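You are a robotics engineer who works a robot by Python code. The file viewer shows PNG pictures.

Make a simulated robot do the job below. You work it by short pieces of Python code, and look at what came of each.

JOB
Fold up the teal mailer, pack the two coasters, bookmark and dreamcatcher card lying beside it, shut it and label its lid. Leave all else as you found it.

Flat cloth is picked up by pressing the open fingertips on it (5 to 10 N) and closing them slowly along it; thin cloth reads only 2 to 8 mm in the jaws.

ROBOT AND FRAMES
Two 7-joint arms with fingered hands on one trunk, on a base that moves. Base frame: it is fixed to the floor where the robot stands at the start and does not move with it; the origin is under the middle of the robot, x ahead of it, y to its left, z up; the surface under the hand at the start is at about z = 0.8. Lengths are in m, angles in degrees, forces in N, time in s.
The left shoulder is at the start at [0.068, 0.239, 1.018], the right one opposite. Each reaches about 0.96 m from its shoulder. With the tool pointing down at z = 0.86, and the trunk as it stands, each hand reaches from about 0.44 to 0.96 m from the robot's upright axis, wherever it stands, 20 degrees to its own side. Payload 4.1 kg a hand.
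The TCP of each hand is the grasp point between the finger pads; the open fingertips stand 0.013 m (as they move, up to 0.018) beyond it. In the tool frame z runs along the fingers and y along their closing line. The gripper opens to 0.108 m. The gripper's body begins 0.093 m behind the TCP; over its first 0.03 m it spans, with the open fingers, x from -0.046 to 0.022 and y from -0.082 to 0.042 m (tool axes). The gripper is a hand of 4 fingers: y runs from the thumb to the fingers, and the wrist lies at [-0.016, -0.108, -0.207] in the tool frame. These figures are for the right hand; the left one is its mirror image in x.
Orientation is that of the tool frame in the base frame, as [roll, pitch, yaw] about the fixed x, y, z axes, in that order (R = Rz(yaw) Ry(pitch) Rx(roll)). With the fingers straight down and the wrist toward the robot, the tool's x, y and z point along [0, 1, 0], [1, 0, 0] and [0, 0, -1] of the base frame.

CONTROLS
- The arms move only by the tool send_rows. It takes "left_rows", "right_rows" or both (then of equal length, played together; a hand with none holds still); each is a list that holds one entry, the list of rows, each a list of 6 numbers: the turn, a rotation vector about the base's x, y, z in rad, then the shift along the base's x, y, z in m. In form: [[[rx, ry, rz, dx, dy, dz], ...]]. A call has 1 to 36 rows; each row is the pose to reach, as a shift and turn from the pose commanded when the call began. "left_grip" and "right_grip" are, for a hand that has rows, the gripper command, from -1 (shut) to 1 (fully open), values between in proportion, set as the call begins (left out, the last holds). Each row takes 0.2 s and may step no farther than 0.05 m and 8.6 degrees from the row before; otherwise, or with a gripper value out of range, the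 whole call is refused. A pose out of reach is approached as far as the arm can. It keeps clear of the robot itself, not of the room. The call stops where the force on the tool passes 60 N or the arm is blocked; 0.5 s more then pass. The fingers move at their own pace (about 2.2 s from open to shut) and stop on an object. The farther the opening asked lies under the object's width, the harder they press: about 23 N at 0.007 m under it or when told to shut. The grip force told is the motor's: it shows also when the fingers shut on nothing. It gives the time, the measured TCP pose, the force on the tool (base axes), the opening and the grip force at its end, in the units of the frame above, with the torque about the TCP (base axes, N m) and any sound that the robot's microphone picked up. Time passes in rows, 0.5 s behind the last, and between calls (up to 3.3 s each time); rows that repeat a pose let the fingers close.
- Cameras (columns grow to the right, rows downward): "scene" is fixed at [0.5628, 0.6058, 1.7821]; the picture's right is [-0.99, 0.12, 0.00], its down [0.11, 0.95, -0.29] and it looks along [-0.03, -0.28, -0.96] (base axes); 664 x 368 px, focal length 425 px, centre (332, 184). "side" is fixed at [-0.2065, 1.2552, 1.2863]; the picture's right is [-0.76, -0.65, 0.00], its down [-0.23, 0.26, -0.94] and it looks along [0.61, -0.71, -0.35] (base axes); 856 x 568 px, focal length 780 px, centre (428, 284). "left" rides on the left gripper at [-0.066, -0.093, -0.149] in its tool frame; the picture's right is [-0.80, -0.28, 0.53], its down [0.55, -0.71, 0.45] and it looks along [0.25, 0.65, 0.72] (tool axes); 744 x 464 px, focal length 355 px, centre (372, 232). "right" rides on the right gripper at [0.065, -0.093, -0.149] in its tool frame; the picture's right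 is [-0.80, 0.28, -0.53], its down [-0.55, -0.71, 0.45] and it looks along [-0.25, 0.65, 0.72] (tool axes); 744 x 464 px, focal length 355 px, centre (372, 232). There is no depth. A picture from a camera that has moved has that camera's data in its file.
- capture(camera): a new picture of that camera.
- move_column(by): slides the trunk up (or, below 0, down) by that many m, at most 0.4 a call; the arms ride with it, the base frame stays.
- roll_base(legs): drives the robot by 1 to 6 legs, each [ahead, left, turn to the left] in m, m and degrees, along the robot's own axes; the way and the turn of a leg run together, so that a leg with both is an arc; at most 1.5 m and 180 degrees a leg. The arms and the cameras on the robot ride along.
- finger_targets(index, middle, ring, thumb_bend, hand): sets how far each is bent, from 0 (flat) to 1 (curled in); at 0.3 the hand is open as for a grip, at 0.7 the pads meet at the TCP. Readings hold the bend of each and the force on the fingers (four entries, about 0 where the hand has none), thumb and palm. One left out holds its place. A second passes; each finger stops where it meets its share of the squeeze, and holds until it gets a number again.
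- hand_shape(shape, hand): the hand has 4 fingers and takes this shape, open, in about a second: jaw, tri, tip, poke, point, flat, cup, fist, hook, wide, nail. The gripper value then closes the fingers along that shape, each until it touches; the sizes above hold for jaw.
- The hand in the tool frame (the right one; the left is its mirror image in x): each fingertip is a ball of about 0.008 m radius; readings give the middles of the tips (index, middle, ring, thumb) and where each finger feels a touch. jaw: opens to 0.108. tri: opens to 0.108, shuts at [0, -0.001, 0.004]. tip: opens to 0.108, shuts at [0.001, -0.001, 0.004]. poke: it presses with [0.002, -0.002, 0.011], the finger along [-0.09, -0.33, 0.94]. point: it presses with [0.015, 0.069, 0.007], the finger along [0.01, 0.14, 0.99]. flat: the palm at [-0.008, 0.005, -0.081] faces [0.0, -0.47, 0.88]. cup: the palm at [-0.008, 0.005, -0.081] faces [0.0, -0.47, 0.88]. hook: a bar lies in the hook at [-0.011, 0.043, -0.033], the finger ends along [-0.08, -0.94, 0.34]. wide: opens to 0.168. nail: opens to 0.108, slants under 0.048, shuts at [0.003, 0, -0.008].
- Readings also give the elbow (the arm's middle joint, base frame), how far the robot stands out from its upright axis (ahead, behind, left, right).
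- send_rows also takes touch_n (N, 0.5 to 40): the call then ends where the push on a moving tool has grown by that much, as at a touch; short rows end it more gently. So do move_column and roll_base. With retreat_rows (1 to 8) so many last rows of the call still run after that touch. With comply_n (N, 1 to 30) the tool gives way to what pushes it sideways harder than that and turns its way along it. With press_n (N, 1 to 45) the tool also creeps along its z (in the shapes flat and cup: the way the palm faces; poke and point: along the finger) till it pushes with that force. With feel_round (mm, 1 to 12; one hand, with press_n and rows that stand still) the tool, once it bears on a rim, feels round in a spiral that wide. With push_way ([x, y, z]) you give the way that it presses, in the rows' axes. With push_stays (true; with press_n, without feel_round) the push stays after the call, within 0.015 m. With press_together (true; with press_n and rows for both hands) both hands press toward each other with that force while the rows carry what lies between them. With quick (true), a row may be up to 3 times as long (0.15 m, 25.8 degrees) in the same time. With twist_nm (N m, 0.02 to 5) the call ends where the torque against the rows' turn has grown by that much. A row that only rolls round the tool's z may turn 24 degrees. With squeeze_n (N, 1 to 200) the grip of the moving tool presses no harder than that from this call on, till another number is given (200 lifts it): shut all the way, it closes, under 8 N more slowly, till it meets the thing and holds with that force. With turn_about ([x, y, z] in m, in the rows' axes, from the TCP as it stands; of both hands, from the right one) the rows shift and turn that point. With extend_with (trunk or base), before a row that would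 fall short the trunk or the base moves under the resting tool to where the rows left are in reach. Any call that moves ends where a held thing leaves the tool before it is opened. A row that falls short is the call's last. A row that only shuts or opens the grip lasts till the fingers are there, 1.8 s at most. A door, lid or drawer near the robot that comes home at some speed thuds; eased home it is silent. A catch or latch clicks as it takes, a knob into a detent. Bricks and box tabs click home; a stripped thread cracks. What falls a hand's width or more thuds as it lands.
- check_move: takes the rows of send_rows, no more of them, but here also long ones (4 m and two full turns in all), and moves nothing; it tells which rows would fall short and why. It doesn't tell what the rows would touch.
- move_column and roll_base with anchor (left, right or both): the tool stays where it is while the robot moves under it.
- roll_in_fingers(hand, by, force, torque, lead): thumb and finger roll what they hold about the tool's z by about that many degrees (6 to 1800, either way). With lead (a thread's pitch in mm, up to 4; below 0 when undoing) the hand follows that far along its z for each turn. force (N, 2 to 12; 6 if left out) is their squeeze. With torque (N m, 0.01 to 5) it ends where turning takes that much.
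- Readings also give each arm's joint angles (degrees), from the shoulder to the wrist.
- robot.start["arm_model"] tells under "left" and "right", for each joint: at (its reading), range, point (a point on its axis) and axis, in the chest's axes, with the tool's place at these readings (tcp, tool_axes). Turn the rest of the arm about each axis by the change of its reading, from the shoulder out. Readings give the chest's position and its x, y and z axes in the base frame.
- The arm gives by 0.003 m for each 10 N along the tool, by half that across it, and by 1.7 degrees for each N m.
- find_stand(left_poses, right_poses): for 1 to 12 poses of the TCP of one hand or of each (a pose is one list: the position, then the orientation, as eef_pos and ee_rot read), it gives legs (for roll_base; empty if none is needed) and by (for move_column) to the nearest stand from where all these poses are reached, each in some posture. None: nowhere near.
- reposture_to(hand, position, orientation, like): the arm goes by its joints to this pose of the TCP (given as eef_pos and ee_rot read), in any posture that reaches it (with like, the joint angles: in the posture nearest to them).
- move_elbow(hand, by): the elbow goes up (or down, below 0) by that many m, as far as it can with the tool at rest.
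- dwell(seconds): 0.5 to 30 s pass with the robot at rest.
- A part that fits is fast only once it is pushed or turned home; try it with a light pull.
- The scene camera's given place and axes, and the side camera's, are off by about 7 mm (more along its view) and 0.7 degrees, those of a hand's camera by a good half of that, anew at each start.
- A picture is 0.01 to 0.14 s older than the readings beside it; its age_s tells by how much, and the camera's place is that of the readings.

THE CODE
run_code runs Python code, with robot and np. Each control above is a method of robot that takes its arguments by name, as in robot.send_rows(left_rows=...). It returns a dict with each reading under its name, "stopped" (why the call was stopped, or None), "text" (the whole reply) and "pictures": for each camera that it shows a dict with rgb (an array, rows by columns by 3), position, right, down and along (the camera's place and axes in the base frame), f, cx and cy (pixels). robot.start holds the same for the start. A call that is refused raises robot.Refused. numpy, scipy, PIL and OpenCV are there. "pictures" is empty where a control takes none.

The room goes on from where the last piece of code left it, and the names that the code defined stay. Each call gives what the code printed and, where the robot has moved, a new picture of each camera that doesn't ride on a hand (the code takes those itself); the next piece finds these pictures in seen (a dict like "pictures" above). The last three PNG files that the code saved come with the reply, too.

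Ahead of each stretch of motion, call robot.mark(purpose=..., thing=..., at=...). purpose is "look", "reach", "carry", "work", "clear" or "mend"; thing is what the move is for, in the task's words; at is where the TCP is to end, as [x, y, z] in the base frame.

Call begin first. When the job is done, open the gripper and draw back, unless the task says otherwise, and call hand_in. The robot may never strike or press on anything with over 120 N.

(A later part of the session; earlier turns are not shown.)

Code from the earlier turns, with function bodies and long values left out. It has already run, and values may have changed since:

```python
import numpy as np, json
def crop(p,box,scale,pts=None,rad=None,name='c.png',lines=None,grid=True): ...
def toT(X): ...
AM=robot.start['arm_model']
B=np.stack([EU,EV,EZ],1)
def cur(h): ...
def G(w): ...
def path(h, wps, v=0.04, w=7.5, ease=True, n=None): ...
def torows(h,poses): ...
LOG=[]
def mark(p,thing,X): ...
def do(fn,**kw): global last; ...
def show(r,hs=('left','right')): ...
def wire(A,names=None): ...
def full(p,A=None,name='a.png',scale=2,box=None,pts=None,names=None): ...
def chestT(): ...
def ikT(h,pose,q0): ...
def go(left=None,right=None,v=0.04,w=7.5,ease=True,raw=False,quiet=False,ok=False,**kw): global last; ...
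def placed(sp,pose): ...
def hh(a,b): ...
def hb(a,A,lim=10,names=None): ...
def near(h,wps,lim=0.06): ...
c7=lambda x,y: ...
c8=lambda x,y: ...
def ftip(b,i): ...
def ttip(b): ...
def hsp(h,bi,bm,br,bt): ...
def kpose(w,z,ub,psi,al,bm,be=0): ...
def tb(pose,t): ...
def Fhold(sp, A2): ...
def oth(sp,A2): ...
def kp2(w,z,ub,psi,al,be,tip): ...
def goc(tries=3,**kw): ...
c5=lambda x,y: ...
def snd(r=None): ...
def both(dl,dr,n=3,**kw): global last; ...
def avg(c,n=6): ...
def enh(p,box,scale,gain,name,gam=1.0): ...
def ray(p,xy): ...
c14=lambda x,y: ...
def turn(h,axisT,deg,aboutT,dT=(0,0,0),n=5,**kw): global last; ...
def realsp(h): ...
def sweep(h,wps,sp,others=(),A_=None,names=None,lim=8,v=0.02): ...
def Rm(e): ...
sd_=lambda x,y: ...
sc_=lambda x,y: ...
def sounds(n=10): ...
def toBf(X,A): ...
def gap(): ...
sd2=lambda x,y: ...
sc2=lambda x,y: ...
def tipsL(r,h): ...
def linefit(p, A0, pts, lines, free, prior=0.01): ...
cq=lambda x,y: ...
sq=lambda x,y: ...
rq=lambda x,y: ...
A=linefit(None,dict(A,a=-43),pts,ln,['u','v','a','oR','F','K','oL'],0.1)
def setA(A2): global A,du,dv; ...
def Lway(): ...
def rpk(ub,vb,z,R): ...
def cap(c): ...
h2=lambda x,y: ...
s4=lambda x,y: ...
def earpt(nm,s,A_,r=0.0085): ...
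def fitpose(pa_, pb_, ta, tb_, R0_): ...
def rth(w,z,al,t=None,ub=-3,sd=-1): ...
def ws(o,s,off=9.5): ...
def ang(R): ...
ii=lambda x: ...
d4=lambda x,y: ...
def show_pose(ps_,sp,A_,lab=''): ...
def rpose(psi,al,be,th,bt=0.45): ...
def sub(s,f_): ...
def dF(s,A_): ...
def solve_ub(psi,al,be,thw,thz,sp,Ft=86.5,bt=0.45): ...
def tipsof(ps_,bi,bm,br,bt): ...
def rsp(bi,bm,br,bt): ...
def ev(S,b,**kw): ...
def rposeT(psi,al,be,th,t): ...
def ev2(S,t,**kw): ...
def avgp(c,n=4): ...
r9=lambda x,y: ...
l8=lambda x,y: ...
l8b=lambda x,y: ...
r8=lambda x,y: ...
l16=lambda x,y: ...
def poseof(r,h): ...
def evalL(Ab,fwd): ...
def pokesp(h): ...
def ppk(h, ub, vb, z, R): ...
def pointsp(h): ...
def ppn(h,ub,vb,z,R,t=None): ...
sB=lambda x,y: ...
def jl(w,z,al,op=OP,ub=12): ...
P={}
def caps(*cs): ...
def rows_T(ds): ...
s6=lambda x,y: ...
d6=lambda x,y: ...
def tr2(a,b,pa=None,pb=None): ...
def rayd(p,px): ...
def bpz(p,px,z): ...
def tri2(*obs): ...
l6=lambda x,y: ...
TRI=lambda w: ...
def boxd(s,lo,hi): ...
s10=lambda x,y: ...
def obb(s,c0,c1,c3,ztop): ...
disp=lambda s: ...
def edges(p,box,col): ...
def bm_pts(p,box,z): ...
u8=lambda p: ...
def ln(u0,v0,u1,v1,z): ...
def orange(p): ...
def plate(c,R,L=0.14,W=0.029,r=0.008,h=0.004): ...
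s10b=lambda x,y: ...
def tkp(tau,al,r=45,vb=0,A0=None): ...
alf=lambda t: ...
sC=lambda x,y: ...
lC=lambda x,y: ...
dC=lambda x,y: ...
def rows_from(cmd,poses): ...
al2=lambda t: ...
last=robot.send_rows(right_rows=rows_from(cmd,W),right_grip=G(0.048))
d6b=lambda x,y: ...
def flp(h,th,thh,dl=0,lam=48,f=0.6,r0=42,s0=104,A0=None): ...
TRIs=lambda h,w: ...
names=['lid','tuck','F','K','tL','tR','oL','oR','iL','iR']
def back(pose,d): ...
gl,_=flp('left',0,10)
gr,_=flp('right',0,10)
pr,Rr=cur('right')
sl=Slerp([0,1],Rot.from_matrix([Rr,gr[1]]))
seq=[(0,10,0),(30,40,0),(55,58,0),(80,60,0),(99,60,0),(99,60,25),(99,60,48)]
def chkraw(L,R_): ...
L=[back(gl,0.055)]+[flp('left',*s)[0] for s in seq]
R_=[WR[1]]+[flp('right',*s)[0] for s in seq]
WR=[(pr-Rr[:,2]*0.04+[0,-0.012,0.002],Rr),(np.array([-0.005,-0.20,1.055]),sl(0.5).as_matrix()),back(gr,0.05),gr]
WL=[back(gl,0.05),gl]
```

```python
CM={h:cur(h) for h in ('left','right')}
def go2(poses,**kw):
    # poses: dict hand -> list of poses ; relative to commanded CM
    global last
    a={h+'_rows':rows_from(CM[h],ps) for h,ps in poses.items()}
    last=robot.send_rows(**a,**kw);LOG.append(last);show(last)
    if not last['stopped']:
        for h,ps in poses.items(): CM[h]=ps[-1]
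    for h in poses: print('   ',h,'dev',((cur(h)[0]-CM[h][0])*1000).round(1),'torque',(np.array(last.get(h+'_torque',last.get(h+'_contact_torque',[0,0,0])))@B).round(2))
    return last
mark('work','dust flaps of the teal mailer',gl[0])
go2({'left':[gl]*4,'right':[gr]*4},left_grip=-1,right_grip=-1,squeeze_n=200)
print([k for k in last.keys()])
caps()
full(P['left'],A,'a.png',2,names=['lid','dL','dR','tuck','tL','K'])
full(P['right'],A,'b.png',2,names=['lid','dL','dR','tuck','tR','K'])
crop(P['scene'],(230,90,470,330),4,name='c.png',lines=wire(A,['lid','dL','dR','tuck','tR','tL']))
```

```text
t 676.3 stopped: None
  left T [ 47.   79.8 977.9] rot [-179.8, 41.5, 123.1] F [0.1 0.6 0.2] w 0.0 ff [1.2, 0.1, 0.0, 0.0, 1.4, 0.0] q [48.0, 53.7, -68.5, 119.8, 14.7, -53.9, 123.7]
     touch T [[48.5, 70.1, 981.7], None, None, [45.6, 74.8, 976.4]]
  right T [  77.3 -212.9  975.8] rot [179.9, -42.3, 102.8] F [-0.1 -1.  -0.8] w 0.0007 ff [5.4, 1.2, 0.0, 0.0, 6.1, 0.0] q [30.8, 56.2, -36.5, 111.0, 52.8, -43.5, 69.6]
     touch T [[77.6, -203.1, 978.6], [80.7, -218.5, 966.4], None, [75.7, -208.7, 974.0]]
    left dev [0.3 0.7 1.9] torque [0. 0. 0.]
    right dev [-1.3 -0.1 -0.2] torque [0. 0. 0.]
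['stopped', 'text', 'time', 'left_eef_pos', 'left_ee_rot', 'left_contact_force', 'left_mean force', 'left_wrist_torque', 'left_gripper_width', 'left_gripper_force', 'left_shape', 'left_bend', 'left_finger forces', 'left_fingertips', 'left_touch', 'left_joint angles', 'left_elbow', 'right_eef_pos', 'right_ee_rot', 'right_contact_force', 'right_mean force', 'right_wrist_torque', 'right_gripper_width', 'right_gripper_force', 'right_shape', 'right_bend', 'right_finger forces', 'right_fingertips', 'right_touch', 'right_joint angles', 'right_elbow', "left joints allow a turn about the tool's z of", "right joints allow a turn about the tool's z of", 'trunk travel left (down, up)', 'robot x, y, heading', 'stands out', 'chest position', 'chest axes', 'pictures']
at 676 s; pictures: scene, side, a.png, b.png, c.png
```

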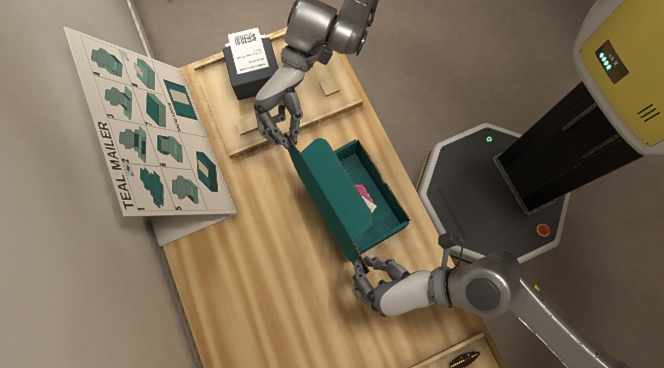

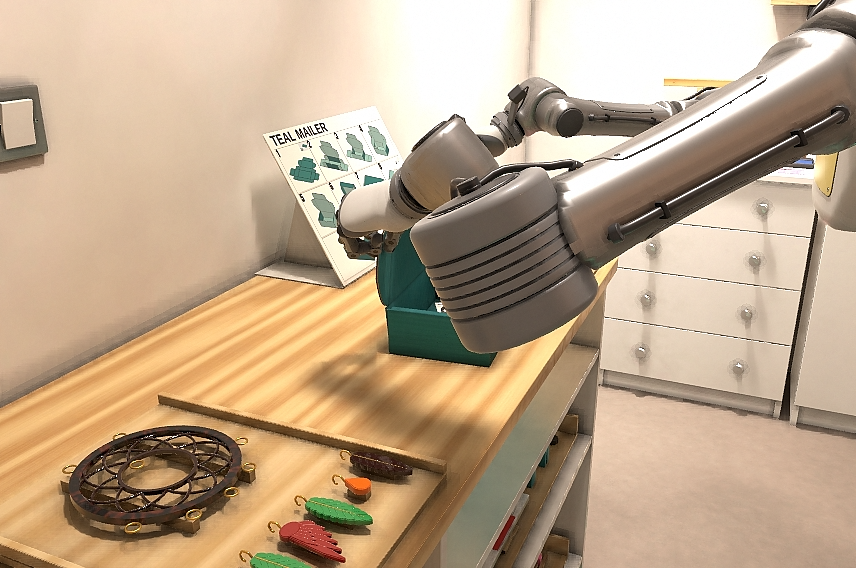

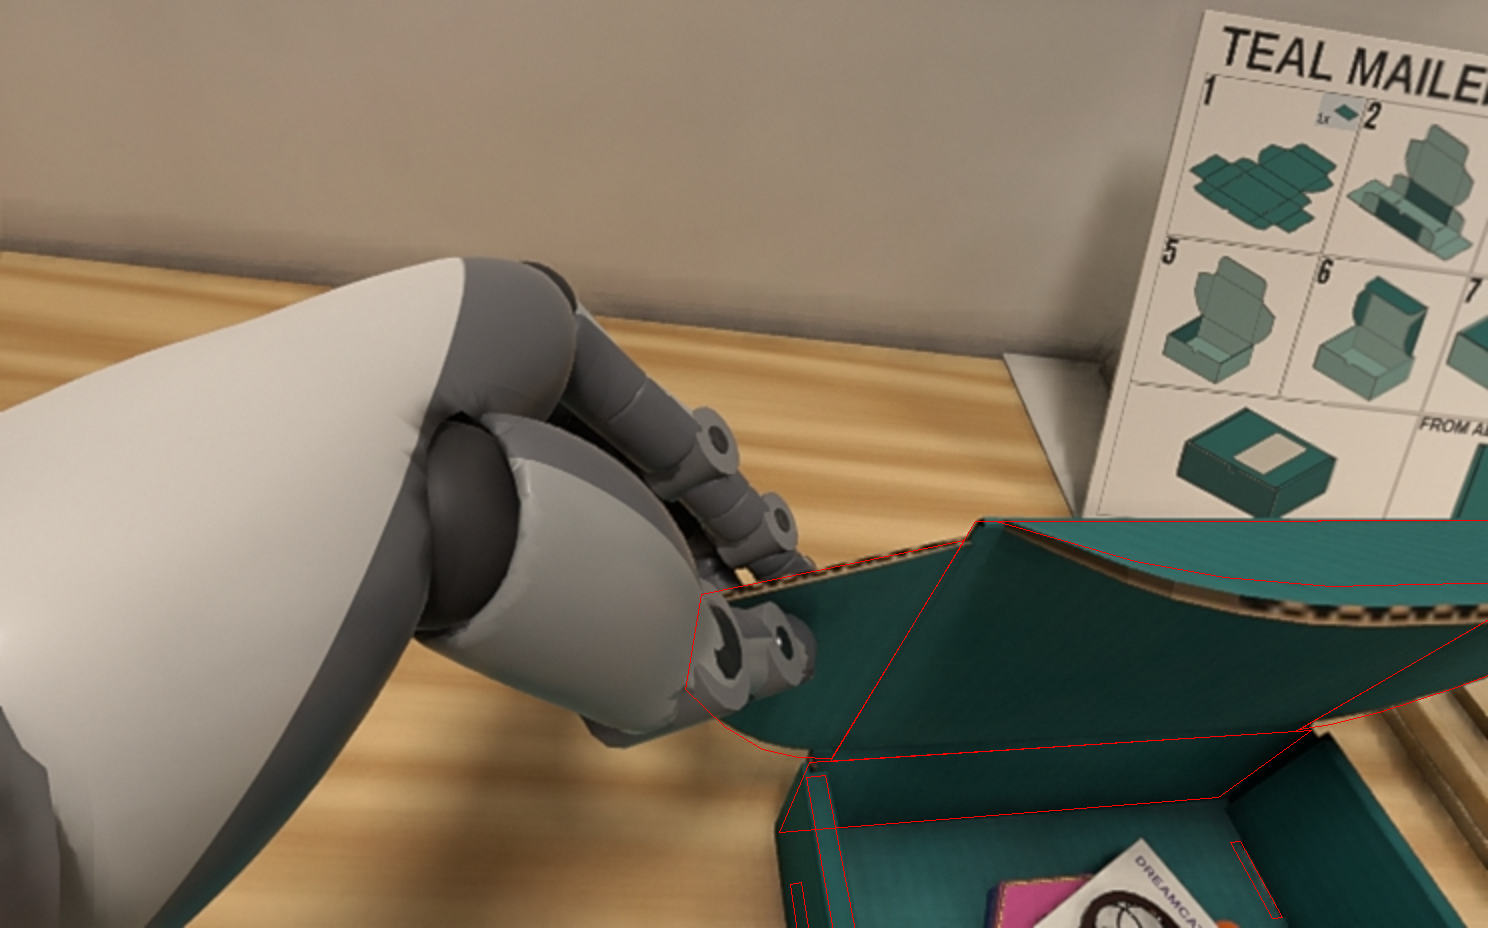

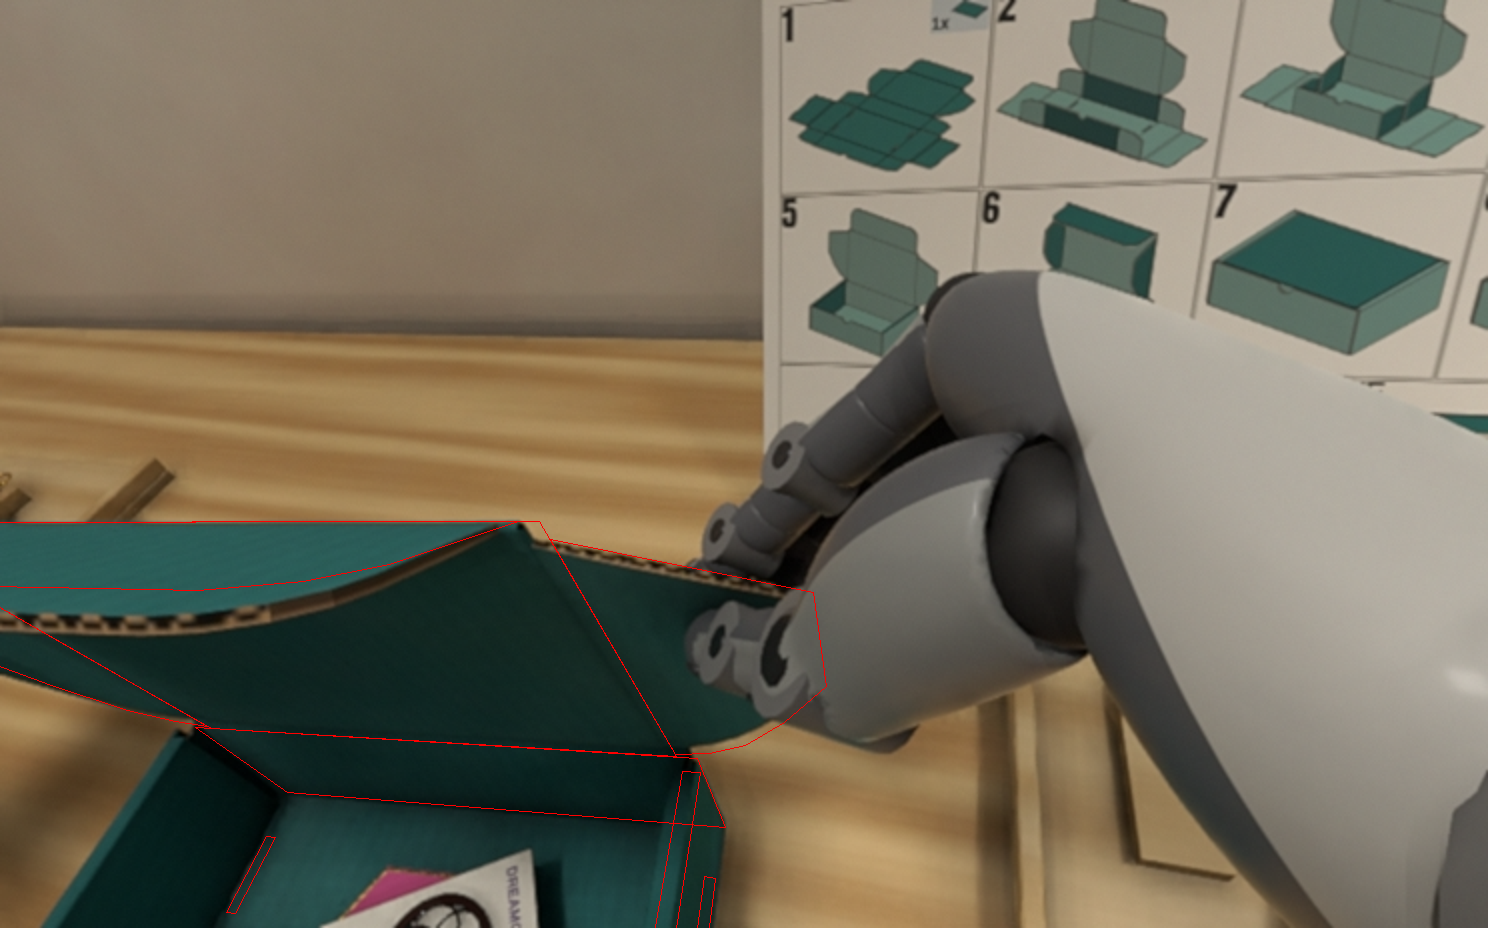

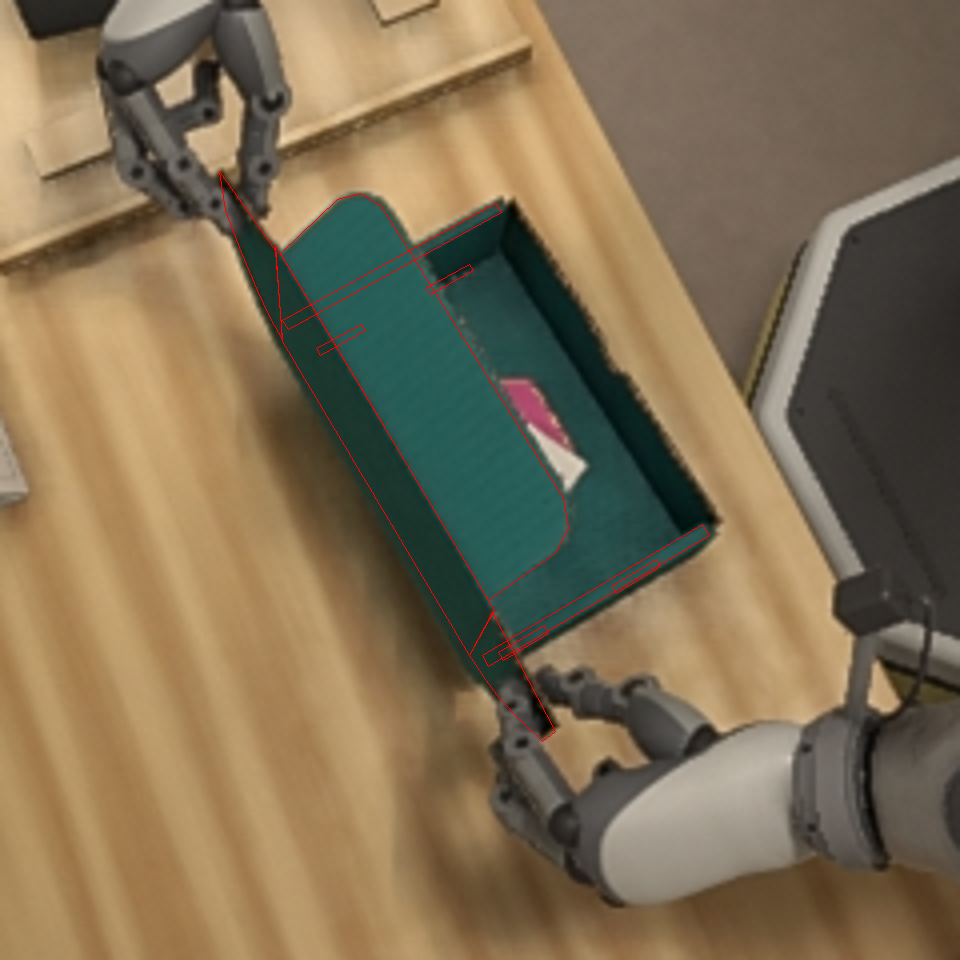

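```python
print(last['text'])
for r in LOG[-22:]:
    print(r['time'],r['right_shape'],r['right_gripper_width'],r['right_gripper_force'],r['right_finger forces'],r['right_bend'],r['stopped'])
```

```text
time: 676.3
left_eef_pos: [0.486, 0.5416, 0.9779]
left_ee_rot: [-179.8, 41.5, 123.1]
left_contact_force: [-0.1, 0.6, 0.2]
left_mean force: [-0.07, 0.19, 0.12]
left_wrist_torque: [-0.01, 0.01, 0.02]
left_gripper_width: 0.0
left_gripper_force: 16.1
left_shape: tri
left_bend: [0.7, 0.68, 0.95, 0.7]
left_finger forces: [1.2, 0.1, 0.0, 0.0, 1.4, 0.0]
left_fingertips: [[-0.0097, 0.0046, 0.005], [0.0089, 0.0106, 0.0043], [0.0272, -0.0086, -0.0597], [-0.0013, -0.0095, 0.0039]]
left_touch: [[-0.0098, -0.0012, 0.0036], -, -, [-0.0023, -0.0027, 0.004]]
left_joint angles: [48.0, 53.7, -68.5, 119.8, 14.7, -53.9, 123.7]
left_elbow: [0.0684, 0.848, 1.1267]
right_eef_pos: [0.5999, 0.2703, 0.9758]
right_ee_rot: [179.9, -42.3, 102.8]
right_contact_force: [0.2, -1.0, -0.8]
right_mean force: [0.09, -0.07, 0.02]
right_wrist_torque: [0.0, -0.02, -0.01]
right_gripper_width: 0.0007
right_gripper_force: 23.0
right_shape: tri
right_bend: [0.7, 0.69, 0.95, 0.7]
right_finger forces: [5.4, 1.2, 0.0, 0.0, 6.1, 0.0]
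right_fingertips: [[0.01, 0.0048, 0.005], [-0.0094, 0.0096, 0.0035], [-0.0272, -0.007, -0.061], [0.0012, -0.0081, 0.0035]]
right_touch: [[0.0091, -0.0004, 0.0045], [-0.0103, 0.0038, 0.0033], -, [0.0018, -0.0019, 0.0041]]
right_joint angles: [30.8, 56.2, -36.5, 111.0, 52.8, -43.5, 69.6]
right_elbow: [0.2928, -0.1553, 1.0833]
left joints allow a turn about the tool's z of: [360.0, -90.0]
right joints allow a turn about the tool's z of: [130.0, -20.0]
trunk travel left (down, up): [-0.763, 0.177]
robot x, y, heading: [-0.1063, 0.279, 16.9]
stands out: [0.729, 0.289, 0.562, 0.613]
chest position: [-0.1033, 0.2775, 1.2564]
chest axes: [[0.9569, 0.2903, -0.0039], [-0.2903, 0.9569, 0.0004], [0.0039, 0.0007, 1.0]]
630.2 wide 0.1184 0.0 [0.0, 0.0, 0.1, 0.0, 0.0, 0.0] [0.29, 0.27, 0.27, 0.37] None
632.4 wide 0.107 7.0 [3.4, 2.7, 1.6, 0.0, 7.5, 0.0] [0.3, 0.31, 0.31, 0.31] None
633.4 wide 0.0902 0.1 [0.0, 0.0, 0.0, 0.0, 0.0, 0.0] [0.36, 0.38, 0.37, 0.36] stopped in row 3 (right hand): the held thing left the tool; the commanded pose is now the measured one
637.2 tri 0.1038 0.1 [0.0, 0.0, 0.0, 0.0, 0.1, 0.0] [0.32, 0.34, 0.94, 0.31] None
641.4 tri 0.0626 0.0 [0.0, 0.1, 0.1, 0.0, 0.0, 0.0] [0.46, 0.47, 0.95, 0.47] None
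642.8 tri 0.0628 0.1 [0.0, 1.1, 0.1, 0.0, 0.0, 0.1] [0.46, 0.47, 0.95, 0.47] stopped in row 4 (right hand): the force on the tool changed by as much as was asked; the commanded pose now lies on the row's line, as far along as the tool got
644.4 tri 0.0527 4.3 [1.9, 2.0, 0.0, 0.1, 4.0, 0.1] [0.51, 0.51, 0.99, 0.51] None
645.6 tri 0.0527 4.1 [2.0, 2.0, 0.0, 0.0, 3.9, 0.0] [0.51, 0.51, 0.99, 0.51] None
650.3 tri 0.0526 4.3 [1.8, 1.9, 0.0, 0.1, 3.8, 0.0] [0.51, 0.51, 0.99, 0.51] None
651.6 tri 0.0527 3.9 [1.9, 2.0, 0.1, 0.0, 4.4, 0.0] [0.51, 0.51, 0.99, 0.5] stopped in row 4 (right hand): the force on the tool changed by as much as was asked; the commanded pose now lies on the row's line, as far along as the tool got
653.4 tri 0.0655 0.1 [0.0, 0.0, 0.0, 0.1, 0.0, 0.0] [0.46, 0.46, 0.95, 0.45] None
654.4 tri 0.0655 0.0 [0.0, 0.1, 0.1, 0.0, 0.1, 0.0] [0.46, 0.46, 0.95, 0.45] None
657.0 tri 0.0412 0.1 [0.1, 0.1, 0.0, 0.1, 0.0, 0.0] [0.56, 0.56, 0.95, 0.55] None
660.3 tri 0.0006 6.8 [2.2, 4.0, 0.1, 0.1, 5.9, 0.0] [0.7, 0.7, 1.0, 0.68] None
662.2 tri 0.0017 7.6 [6.3, 5.8, 0.0, 0.1, 8.5, 0.0] [0.69, 0.7, 1.0, 0.68] None
663.9 tri 0.0026 7.4 [5.7, 5.4, 0.1, 0.1, 6.3, 0.0] [0.7, 0.7, 1.0, 0.67] None
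665.6 tri 0.0034 15.0 [7.7, 10.7, 0.0, 0.0, 10.4, 0.1] [0.7, 0.7, 1.0, 0.68] None
667.3 tri 0.0019 6.4 [6.6, 14.3, 0.1, 0.0, 4.4, 0.1] [0.67, 0.66, 1.0, 0.68] None
669.0 tri 0.0462 0.0 [0.0, 0.0, 0.0, 0.0, 0.0, 0.1] [0.52, 0.53, 0.95, 0.54] None
669.9 tri 0.0466 0.1 [0.0, 0.0, 0.0, 0.0, 0.0, 0.1] [0.52, 0.53, 0.95, 0.54] None
674.2 tri 0.0403 0.1 [0.0, 0.0, 0.0, 0.0, 0.0, 0.0] [0.55, 0.55, 0.95, 0.55] None
676.3 tri 0.0007 23.0 [5.4, 1.2, 0.0, 0.0, 6.1, 0.0] [0.7, 0.69, 0.95, 0.7] None
at 676 s; pictures: none, as the robot has not moved
```

```python
def go2(poses,**kw):
    global last
    a={h+'_rows':rows_from(CM[h],ps) for h,ps in poses.items()}
    last=robot.send_rows(**a,**kw);LOG.append(last);show(last)
    if not last['stopped']:
        for h,ps in poses.items(): CM[h]=ps[-1]
    for h in poses: print('   ',h,'dev',((cur(h)[0]-CM[h][0])*1000).round(1),'torque',(np.array(last[h+'_wrist_torque'])@B).round(2),'gf',last[h+'_gripper_force'],'bend',last[h+'_bend'])
    return last
def fseq(a,b,n,**kw):
    S=[tuple(np.array(a)*(1-t)+np.array(b)*t) for t in np.linspace(0,1,n+1)[1:]]
    return S
def fgo(S,fk_={},**kw):
    return go2({h:[flp(h,*s,**fk_)[0] for s in S] for h in ('left','right')},**kw)
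def look(A_,nmL=['lid','dL','dR','tuck','tL','tR','K','F']):
    caps()
    full(P['left'],A_,'a.png',2,names=nmL)
    full(P['right'],A_,'b.png',2,names=nmL)
    crop(P['scene'],(230,90,470,330),4,name='c.png',lines=wire(A_,nmL))
S=[(0.5,14,0),(2,20,0),(5,26,0),(10,32,0),(15,37,0),(20,42,0),(25,46,0)]
mark('work','dust flaps of the teal mailer',flp('left',*S[-1])[0][0])
fgo(S)
look(flp('left',*S[-1])[1])
```

```text
t 678.3 stopped: None
  left T [ 27.8  72.2 978.1] rot [179.7, 42.0, 158.7] F [-0.6 -1.4  2.3] w 0.0 ff [10.5, 12.0, 0.1, 0.1, 23.4, 0.1] q [45.5, 35.6, -68.1, 122.0, 0.8, -100.6, 145.4]
     touch T [[32.0, 67.8, 980.8], [24.6, 79.5, 968.1], None, [29.1, 65.9, 976.8]]
  right T [  58.7 -210.2  975.1] rot [179.9, -42.2, 67.2] F [-0.   1.6  1.3] w 0.0002 ff [11.6, 8.5, 0.0, 0.1, 20.1, 0.1] q [22.1, 39.8, -33.1, 121.3, 7.2, -74.4, 107.0]
     touch T [[62.2, -203.9, 976.5], [57.4, -217.4, 966.1], None, [57.5, -204.9, 972.7]]
    left dev [-0.4 -0.2  2.9] torque [ 0.05 -0.09 -0.14] gf 23.2 bend [0.7, 0.69, 1.0, 0.69]
    right dev [-0.5  0.1 -0.1] torque [-0.02 -0.03  0.1 ] gf 23.2 bend [0.7, 0.7, 1.0, 0.69]
at 678 s; pictures: scene, side, a.png, b.png, c.png
```

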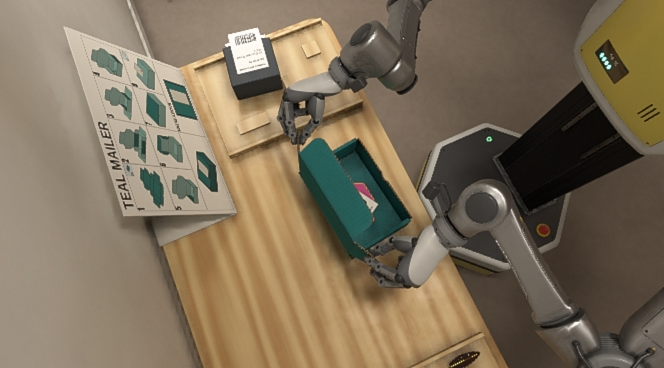

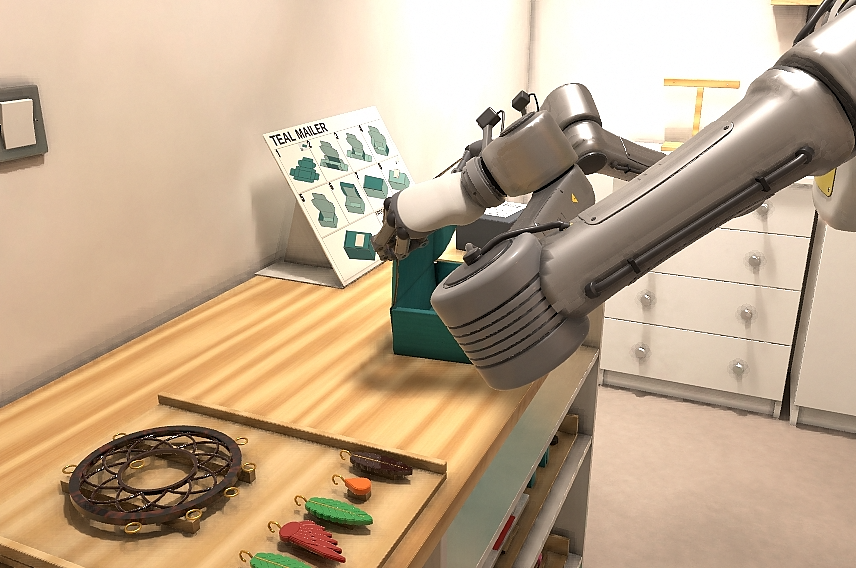

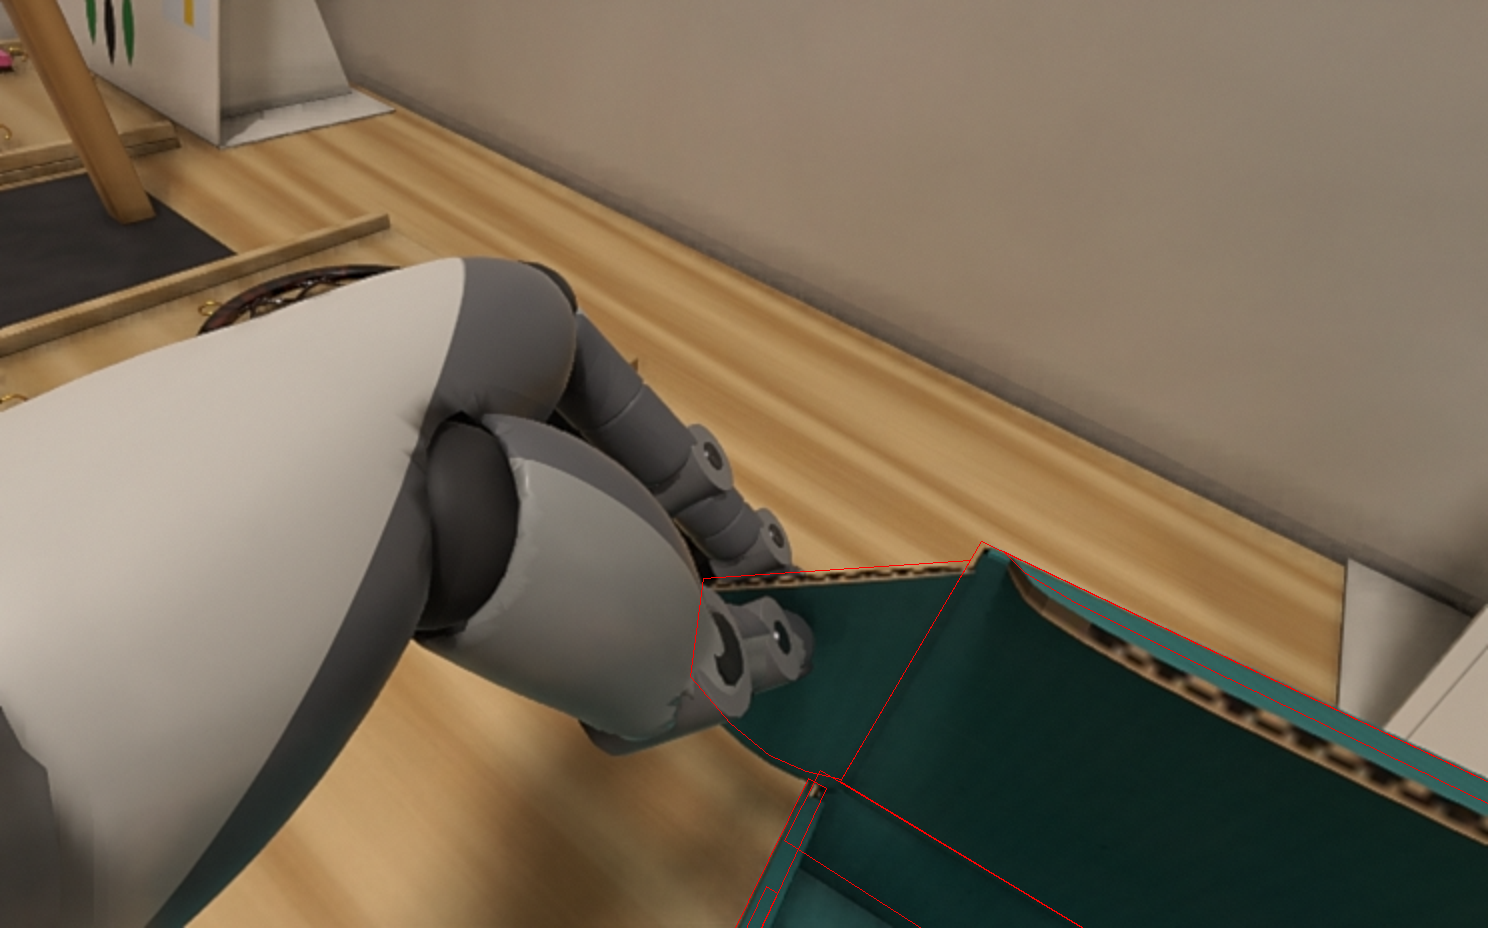

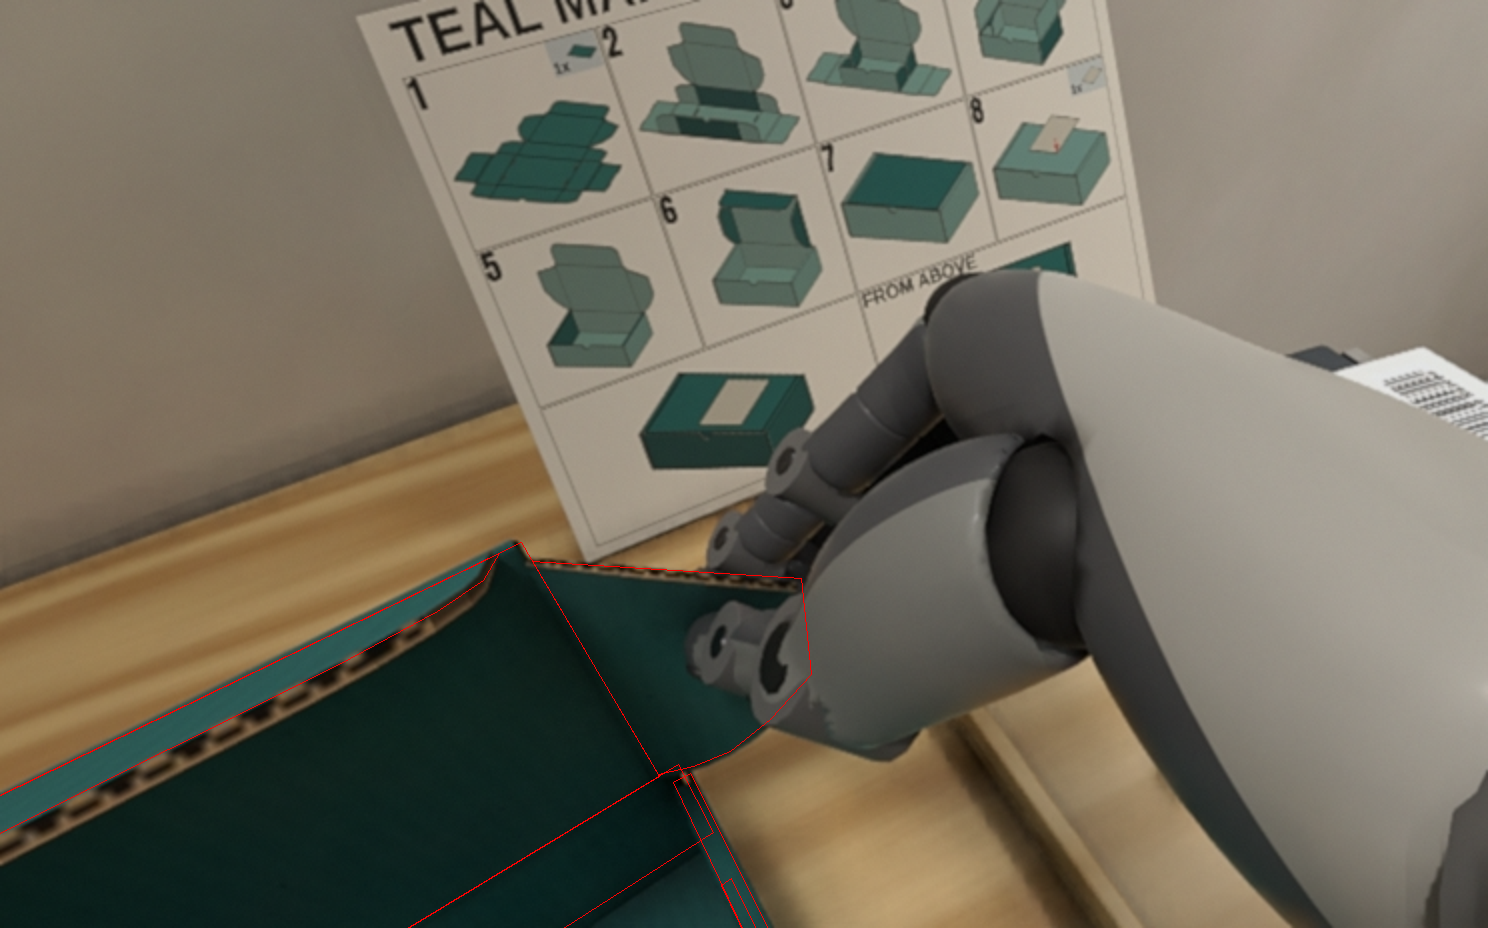

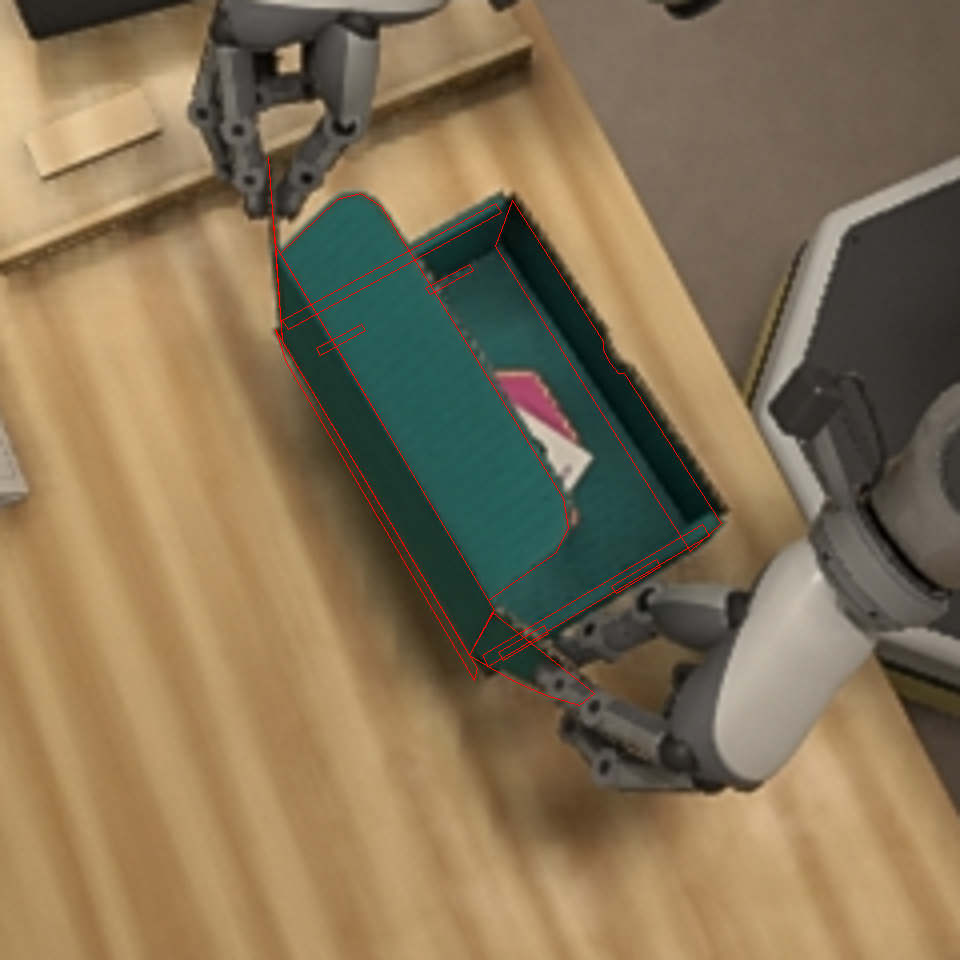

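```python
S=[(31,50,-0.3),(38,54,-0.6),(45,57,-1),(52,59,-1.3),(59,60,-1.5),(66,60,-1.5),(73,60,-1.5),(80,60,-1.5),(86,60,-1.5),(91,60,-1.5),(93,60,-1.5)]
S2=S+[(96,60,25),(96,60,48)]
a={h+'_rows':rows_from(CM[h],[flp(h,*s)[0] for s in S2]) for h in ('left','right')}
r=robot.check_move(**a);print(r['text'])
if 'every row is in reach' in r['text']:
    mark('work','dust flaps of the teal mailer',flp('left',*S[-1])[0][0])
    fgo(S,squeeze_n=7)
    look(flp('left',*S[-1])[1])
    print(hh(realsp('left'),realsp('right')))
```

```text
every row is in reach
left fingertips at the last pose, as now bent (base frame): [[0.414, 0.458, 0.912], [0.407, 0.468, 0.897], [0.331, 0.456, 0.907], [0.41, 0.447, 0.904]]
right fingertips at the last pose, as now bent (base frame): [[0.491, 0.278, 0.911], [0.494, 0.266, 0.897], [0.433, 0.22, 0.905], [0.482, 0.282, 0.902]]
t 681.1 stopped: None
  left T [ 10.1  34.4 977.5] rot [-179.4, 40.7, 174.4] F [-2.8  9.1  3. ] w 0.0 ff [18.0, 0.0, 0.1, 0.0, 9.1, 0.0] q [35.7, 11.4, -55.0, 111.1, -18.9, -115.9, 133.0]
     touch T [[25.8, 33.8, 979.2], None, None, [7.4, 29.2, 977.2]]
  right T [  32.8 -175.8  975.8] rot [-179.5, -41.4, 51.3] F [ 2.  -9.6  4. ] w 0.0003 ff [19.2, 0.0, 0.0, 0.0, 9.3, 0.0] q [24.0, 29.1, -39.2, 122.8, -8.4, -94.7, 117.3]
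     touch T [[46.7, -171.7, 977.0], None, None, [28.3, -171.9, 976.1]]
    left dev [-0.9  4.9  2. ] torque [-0.05 -0.06  0.35] gf 7.3 bend [0.64, 0.71, 1.0, 0.69]
    right dev [-0.2 -3.6  0.3] torque [ 0.05 -0.03 -0.34] gf 7.5 bend [0.63, 0.7, 1.0, 0.69]
(44, 'cam', 'cam')
at 681 s; pictures: scene, side, a.png, b.png, c.png
```

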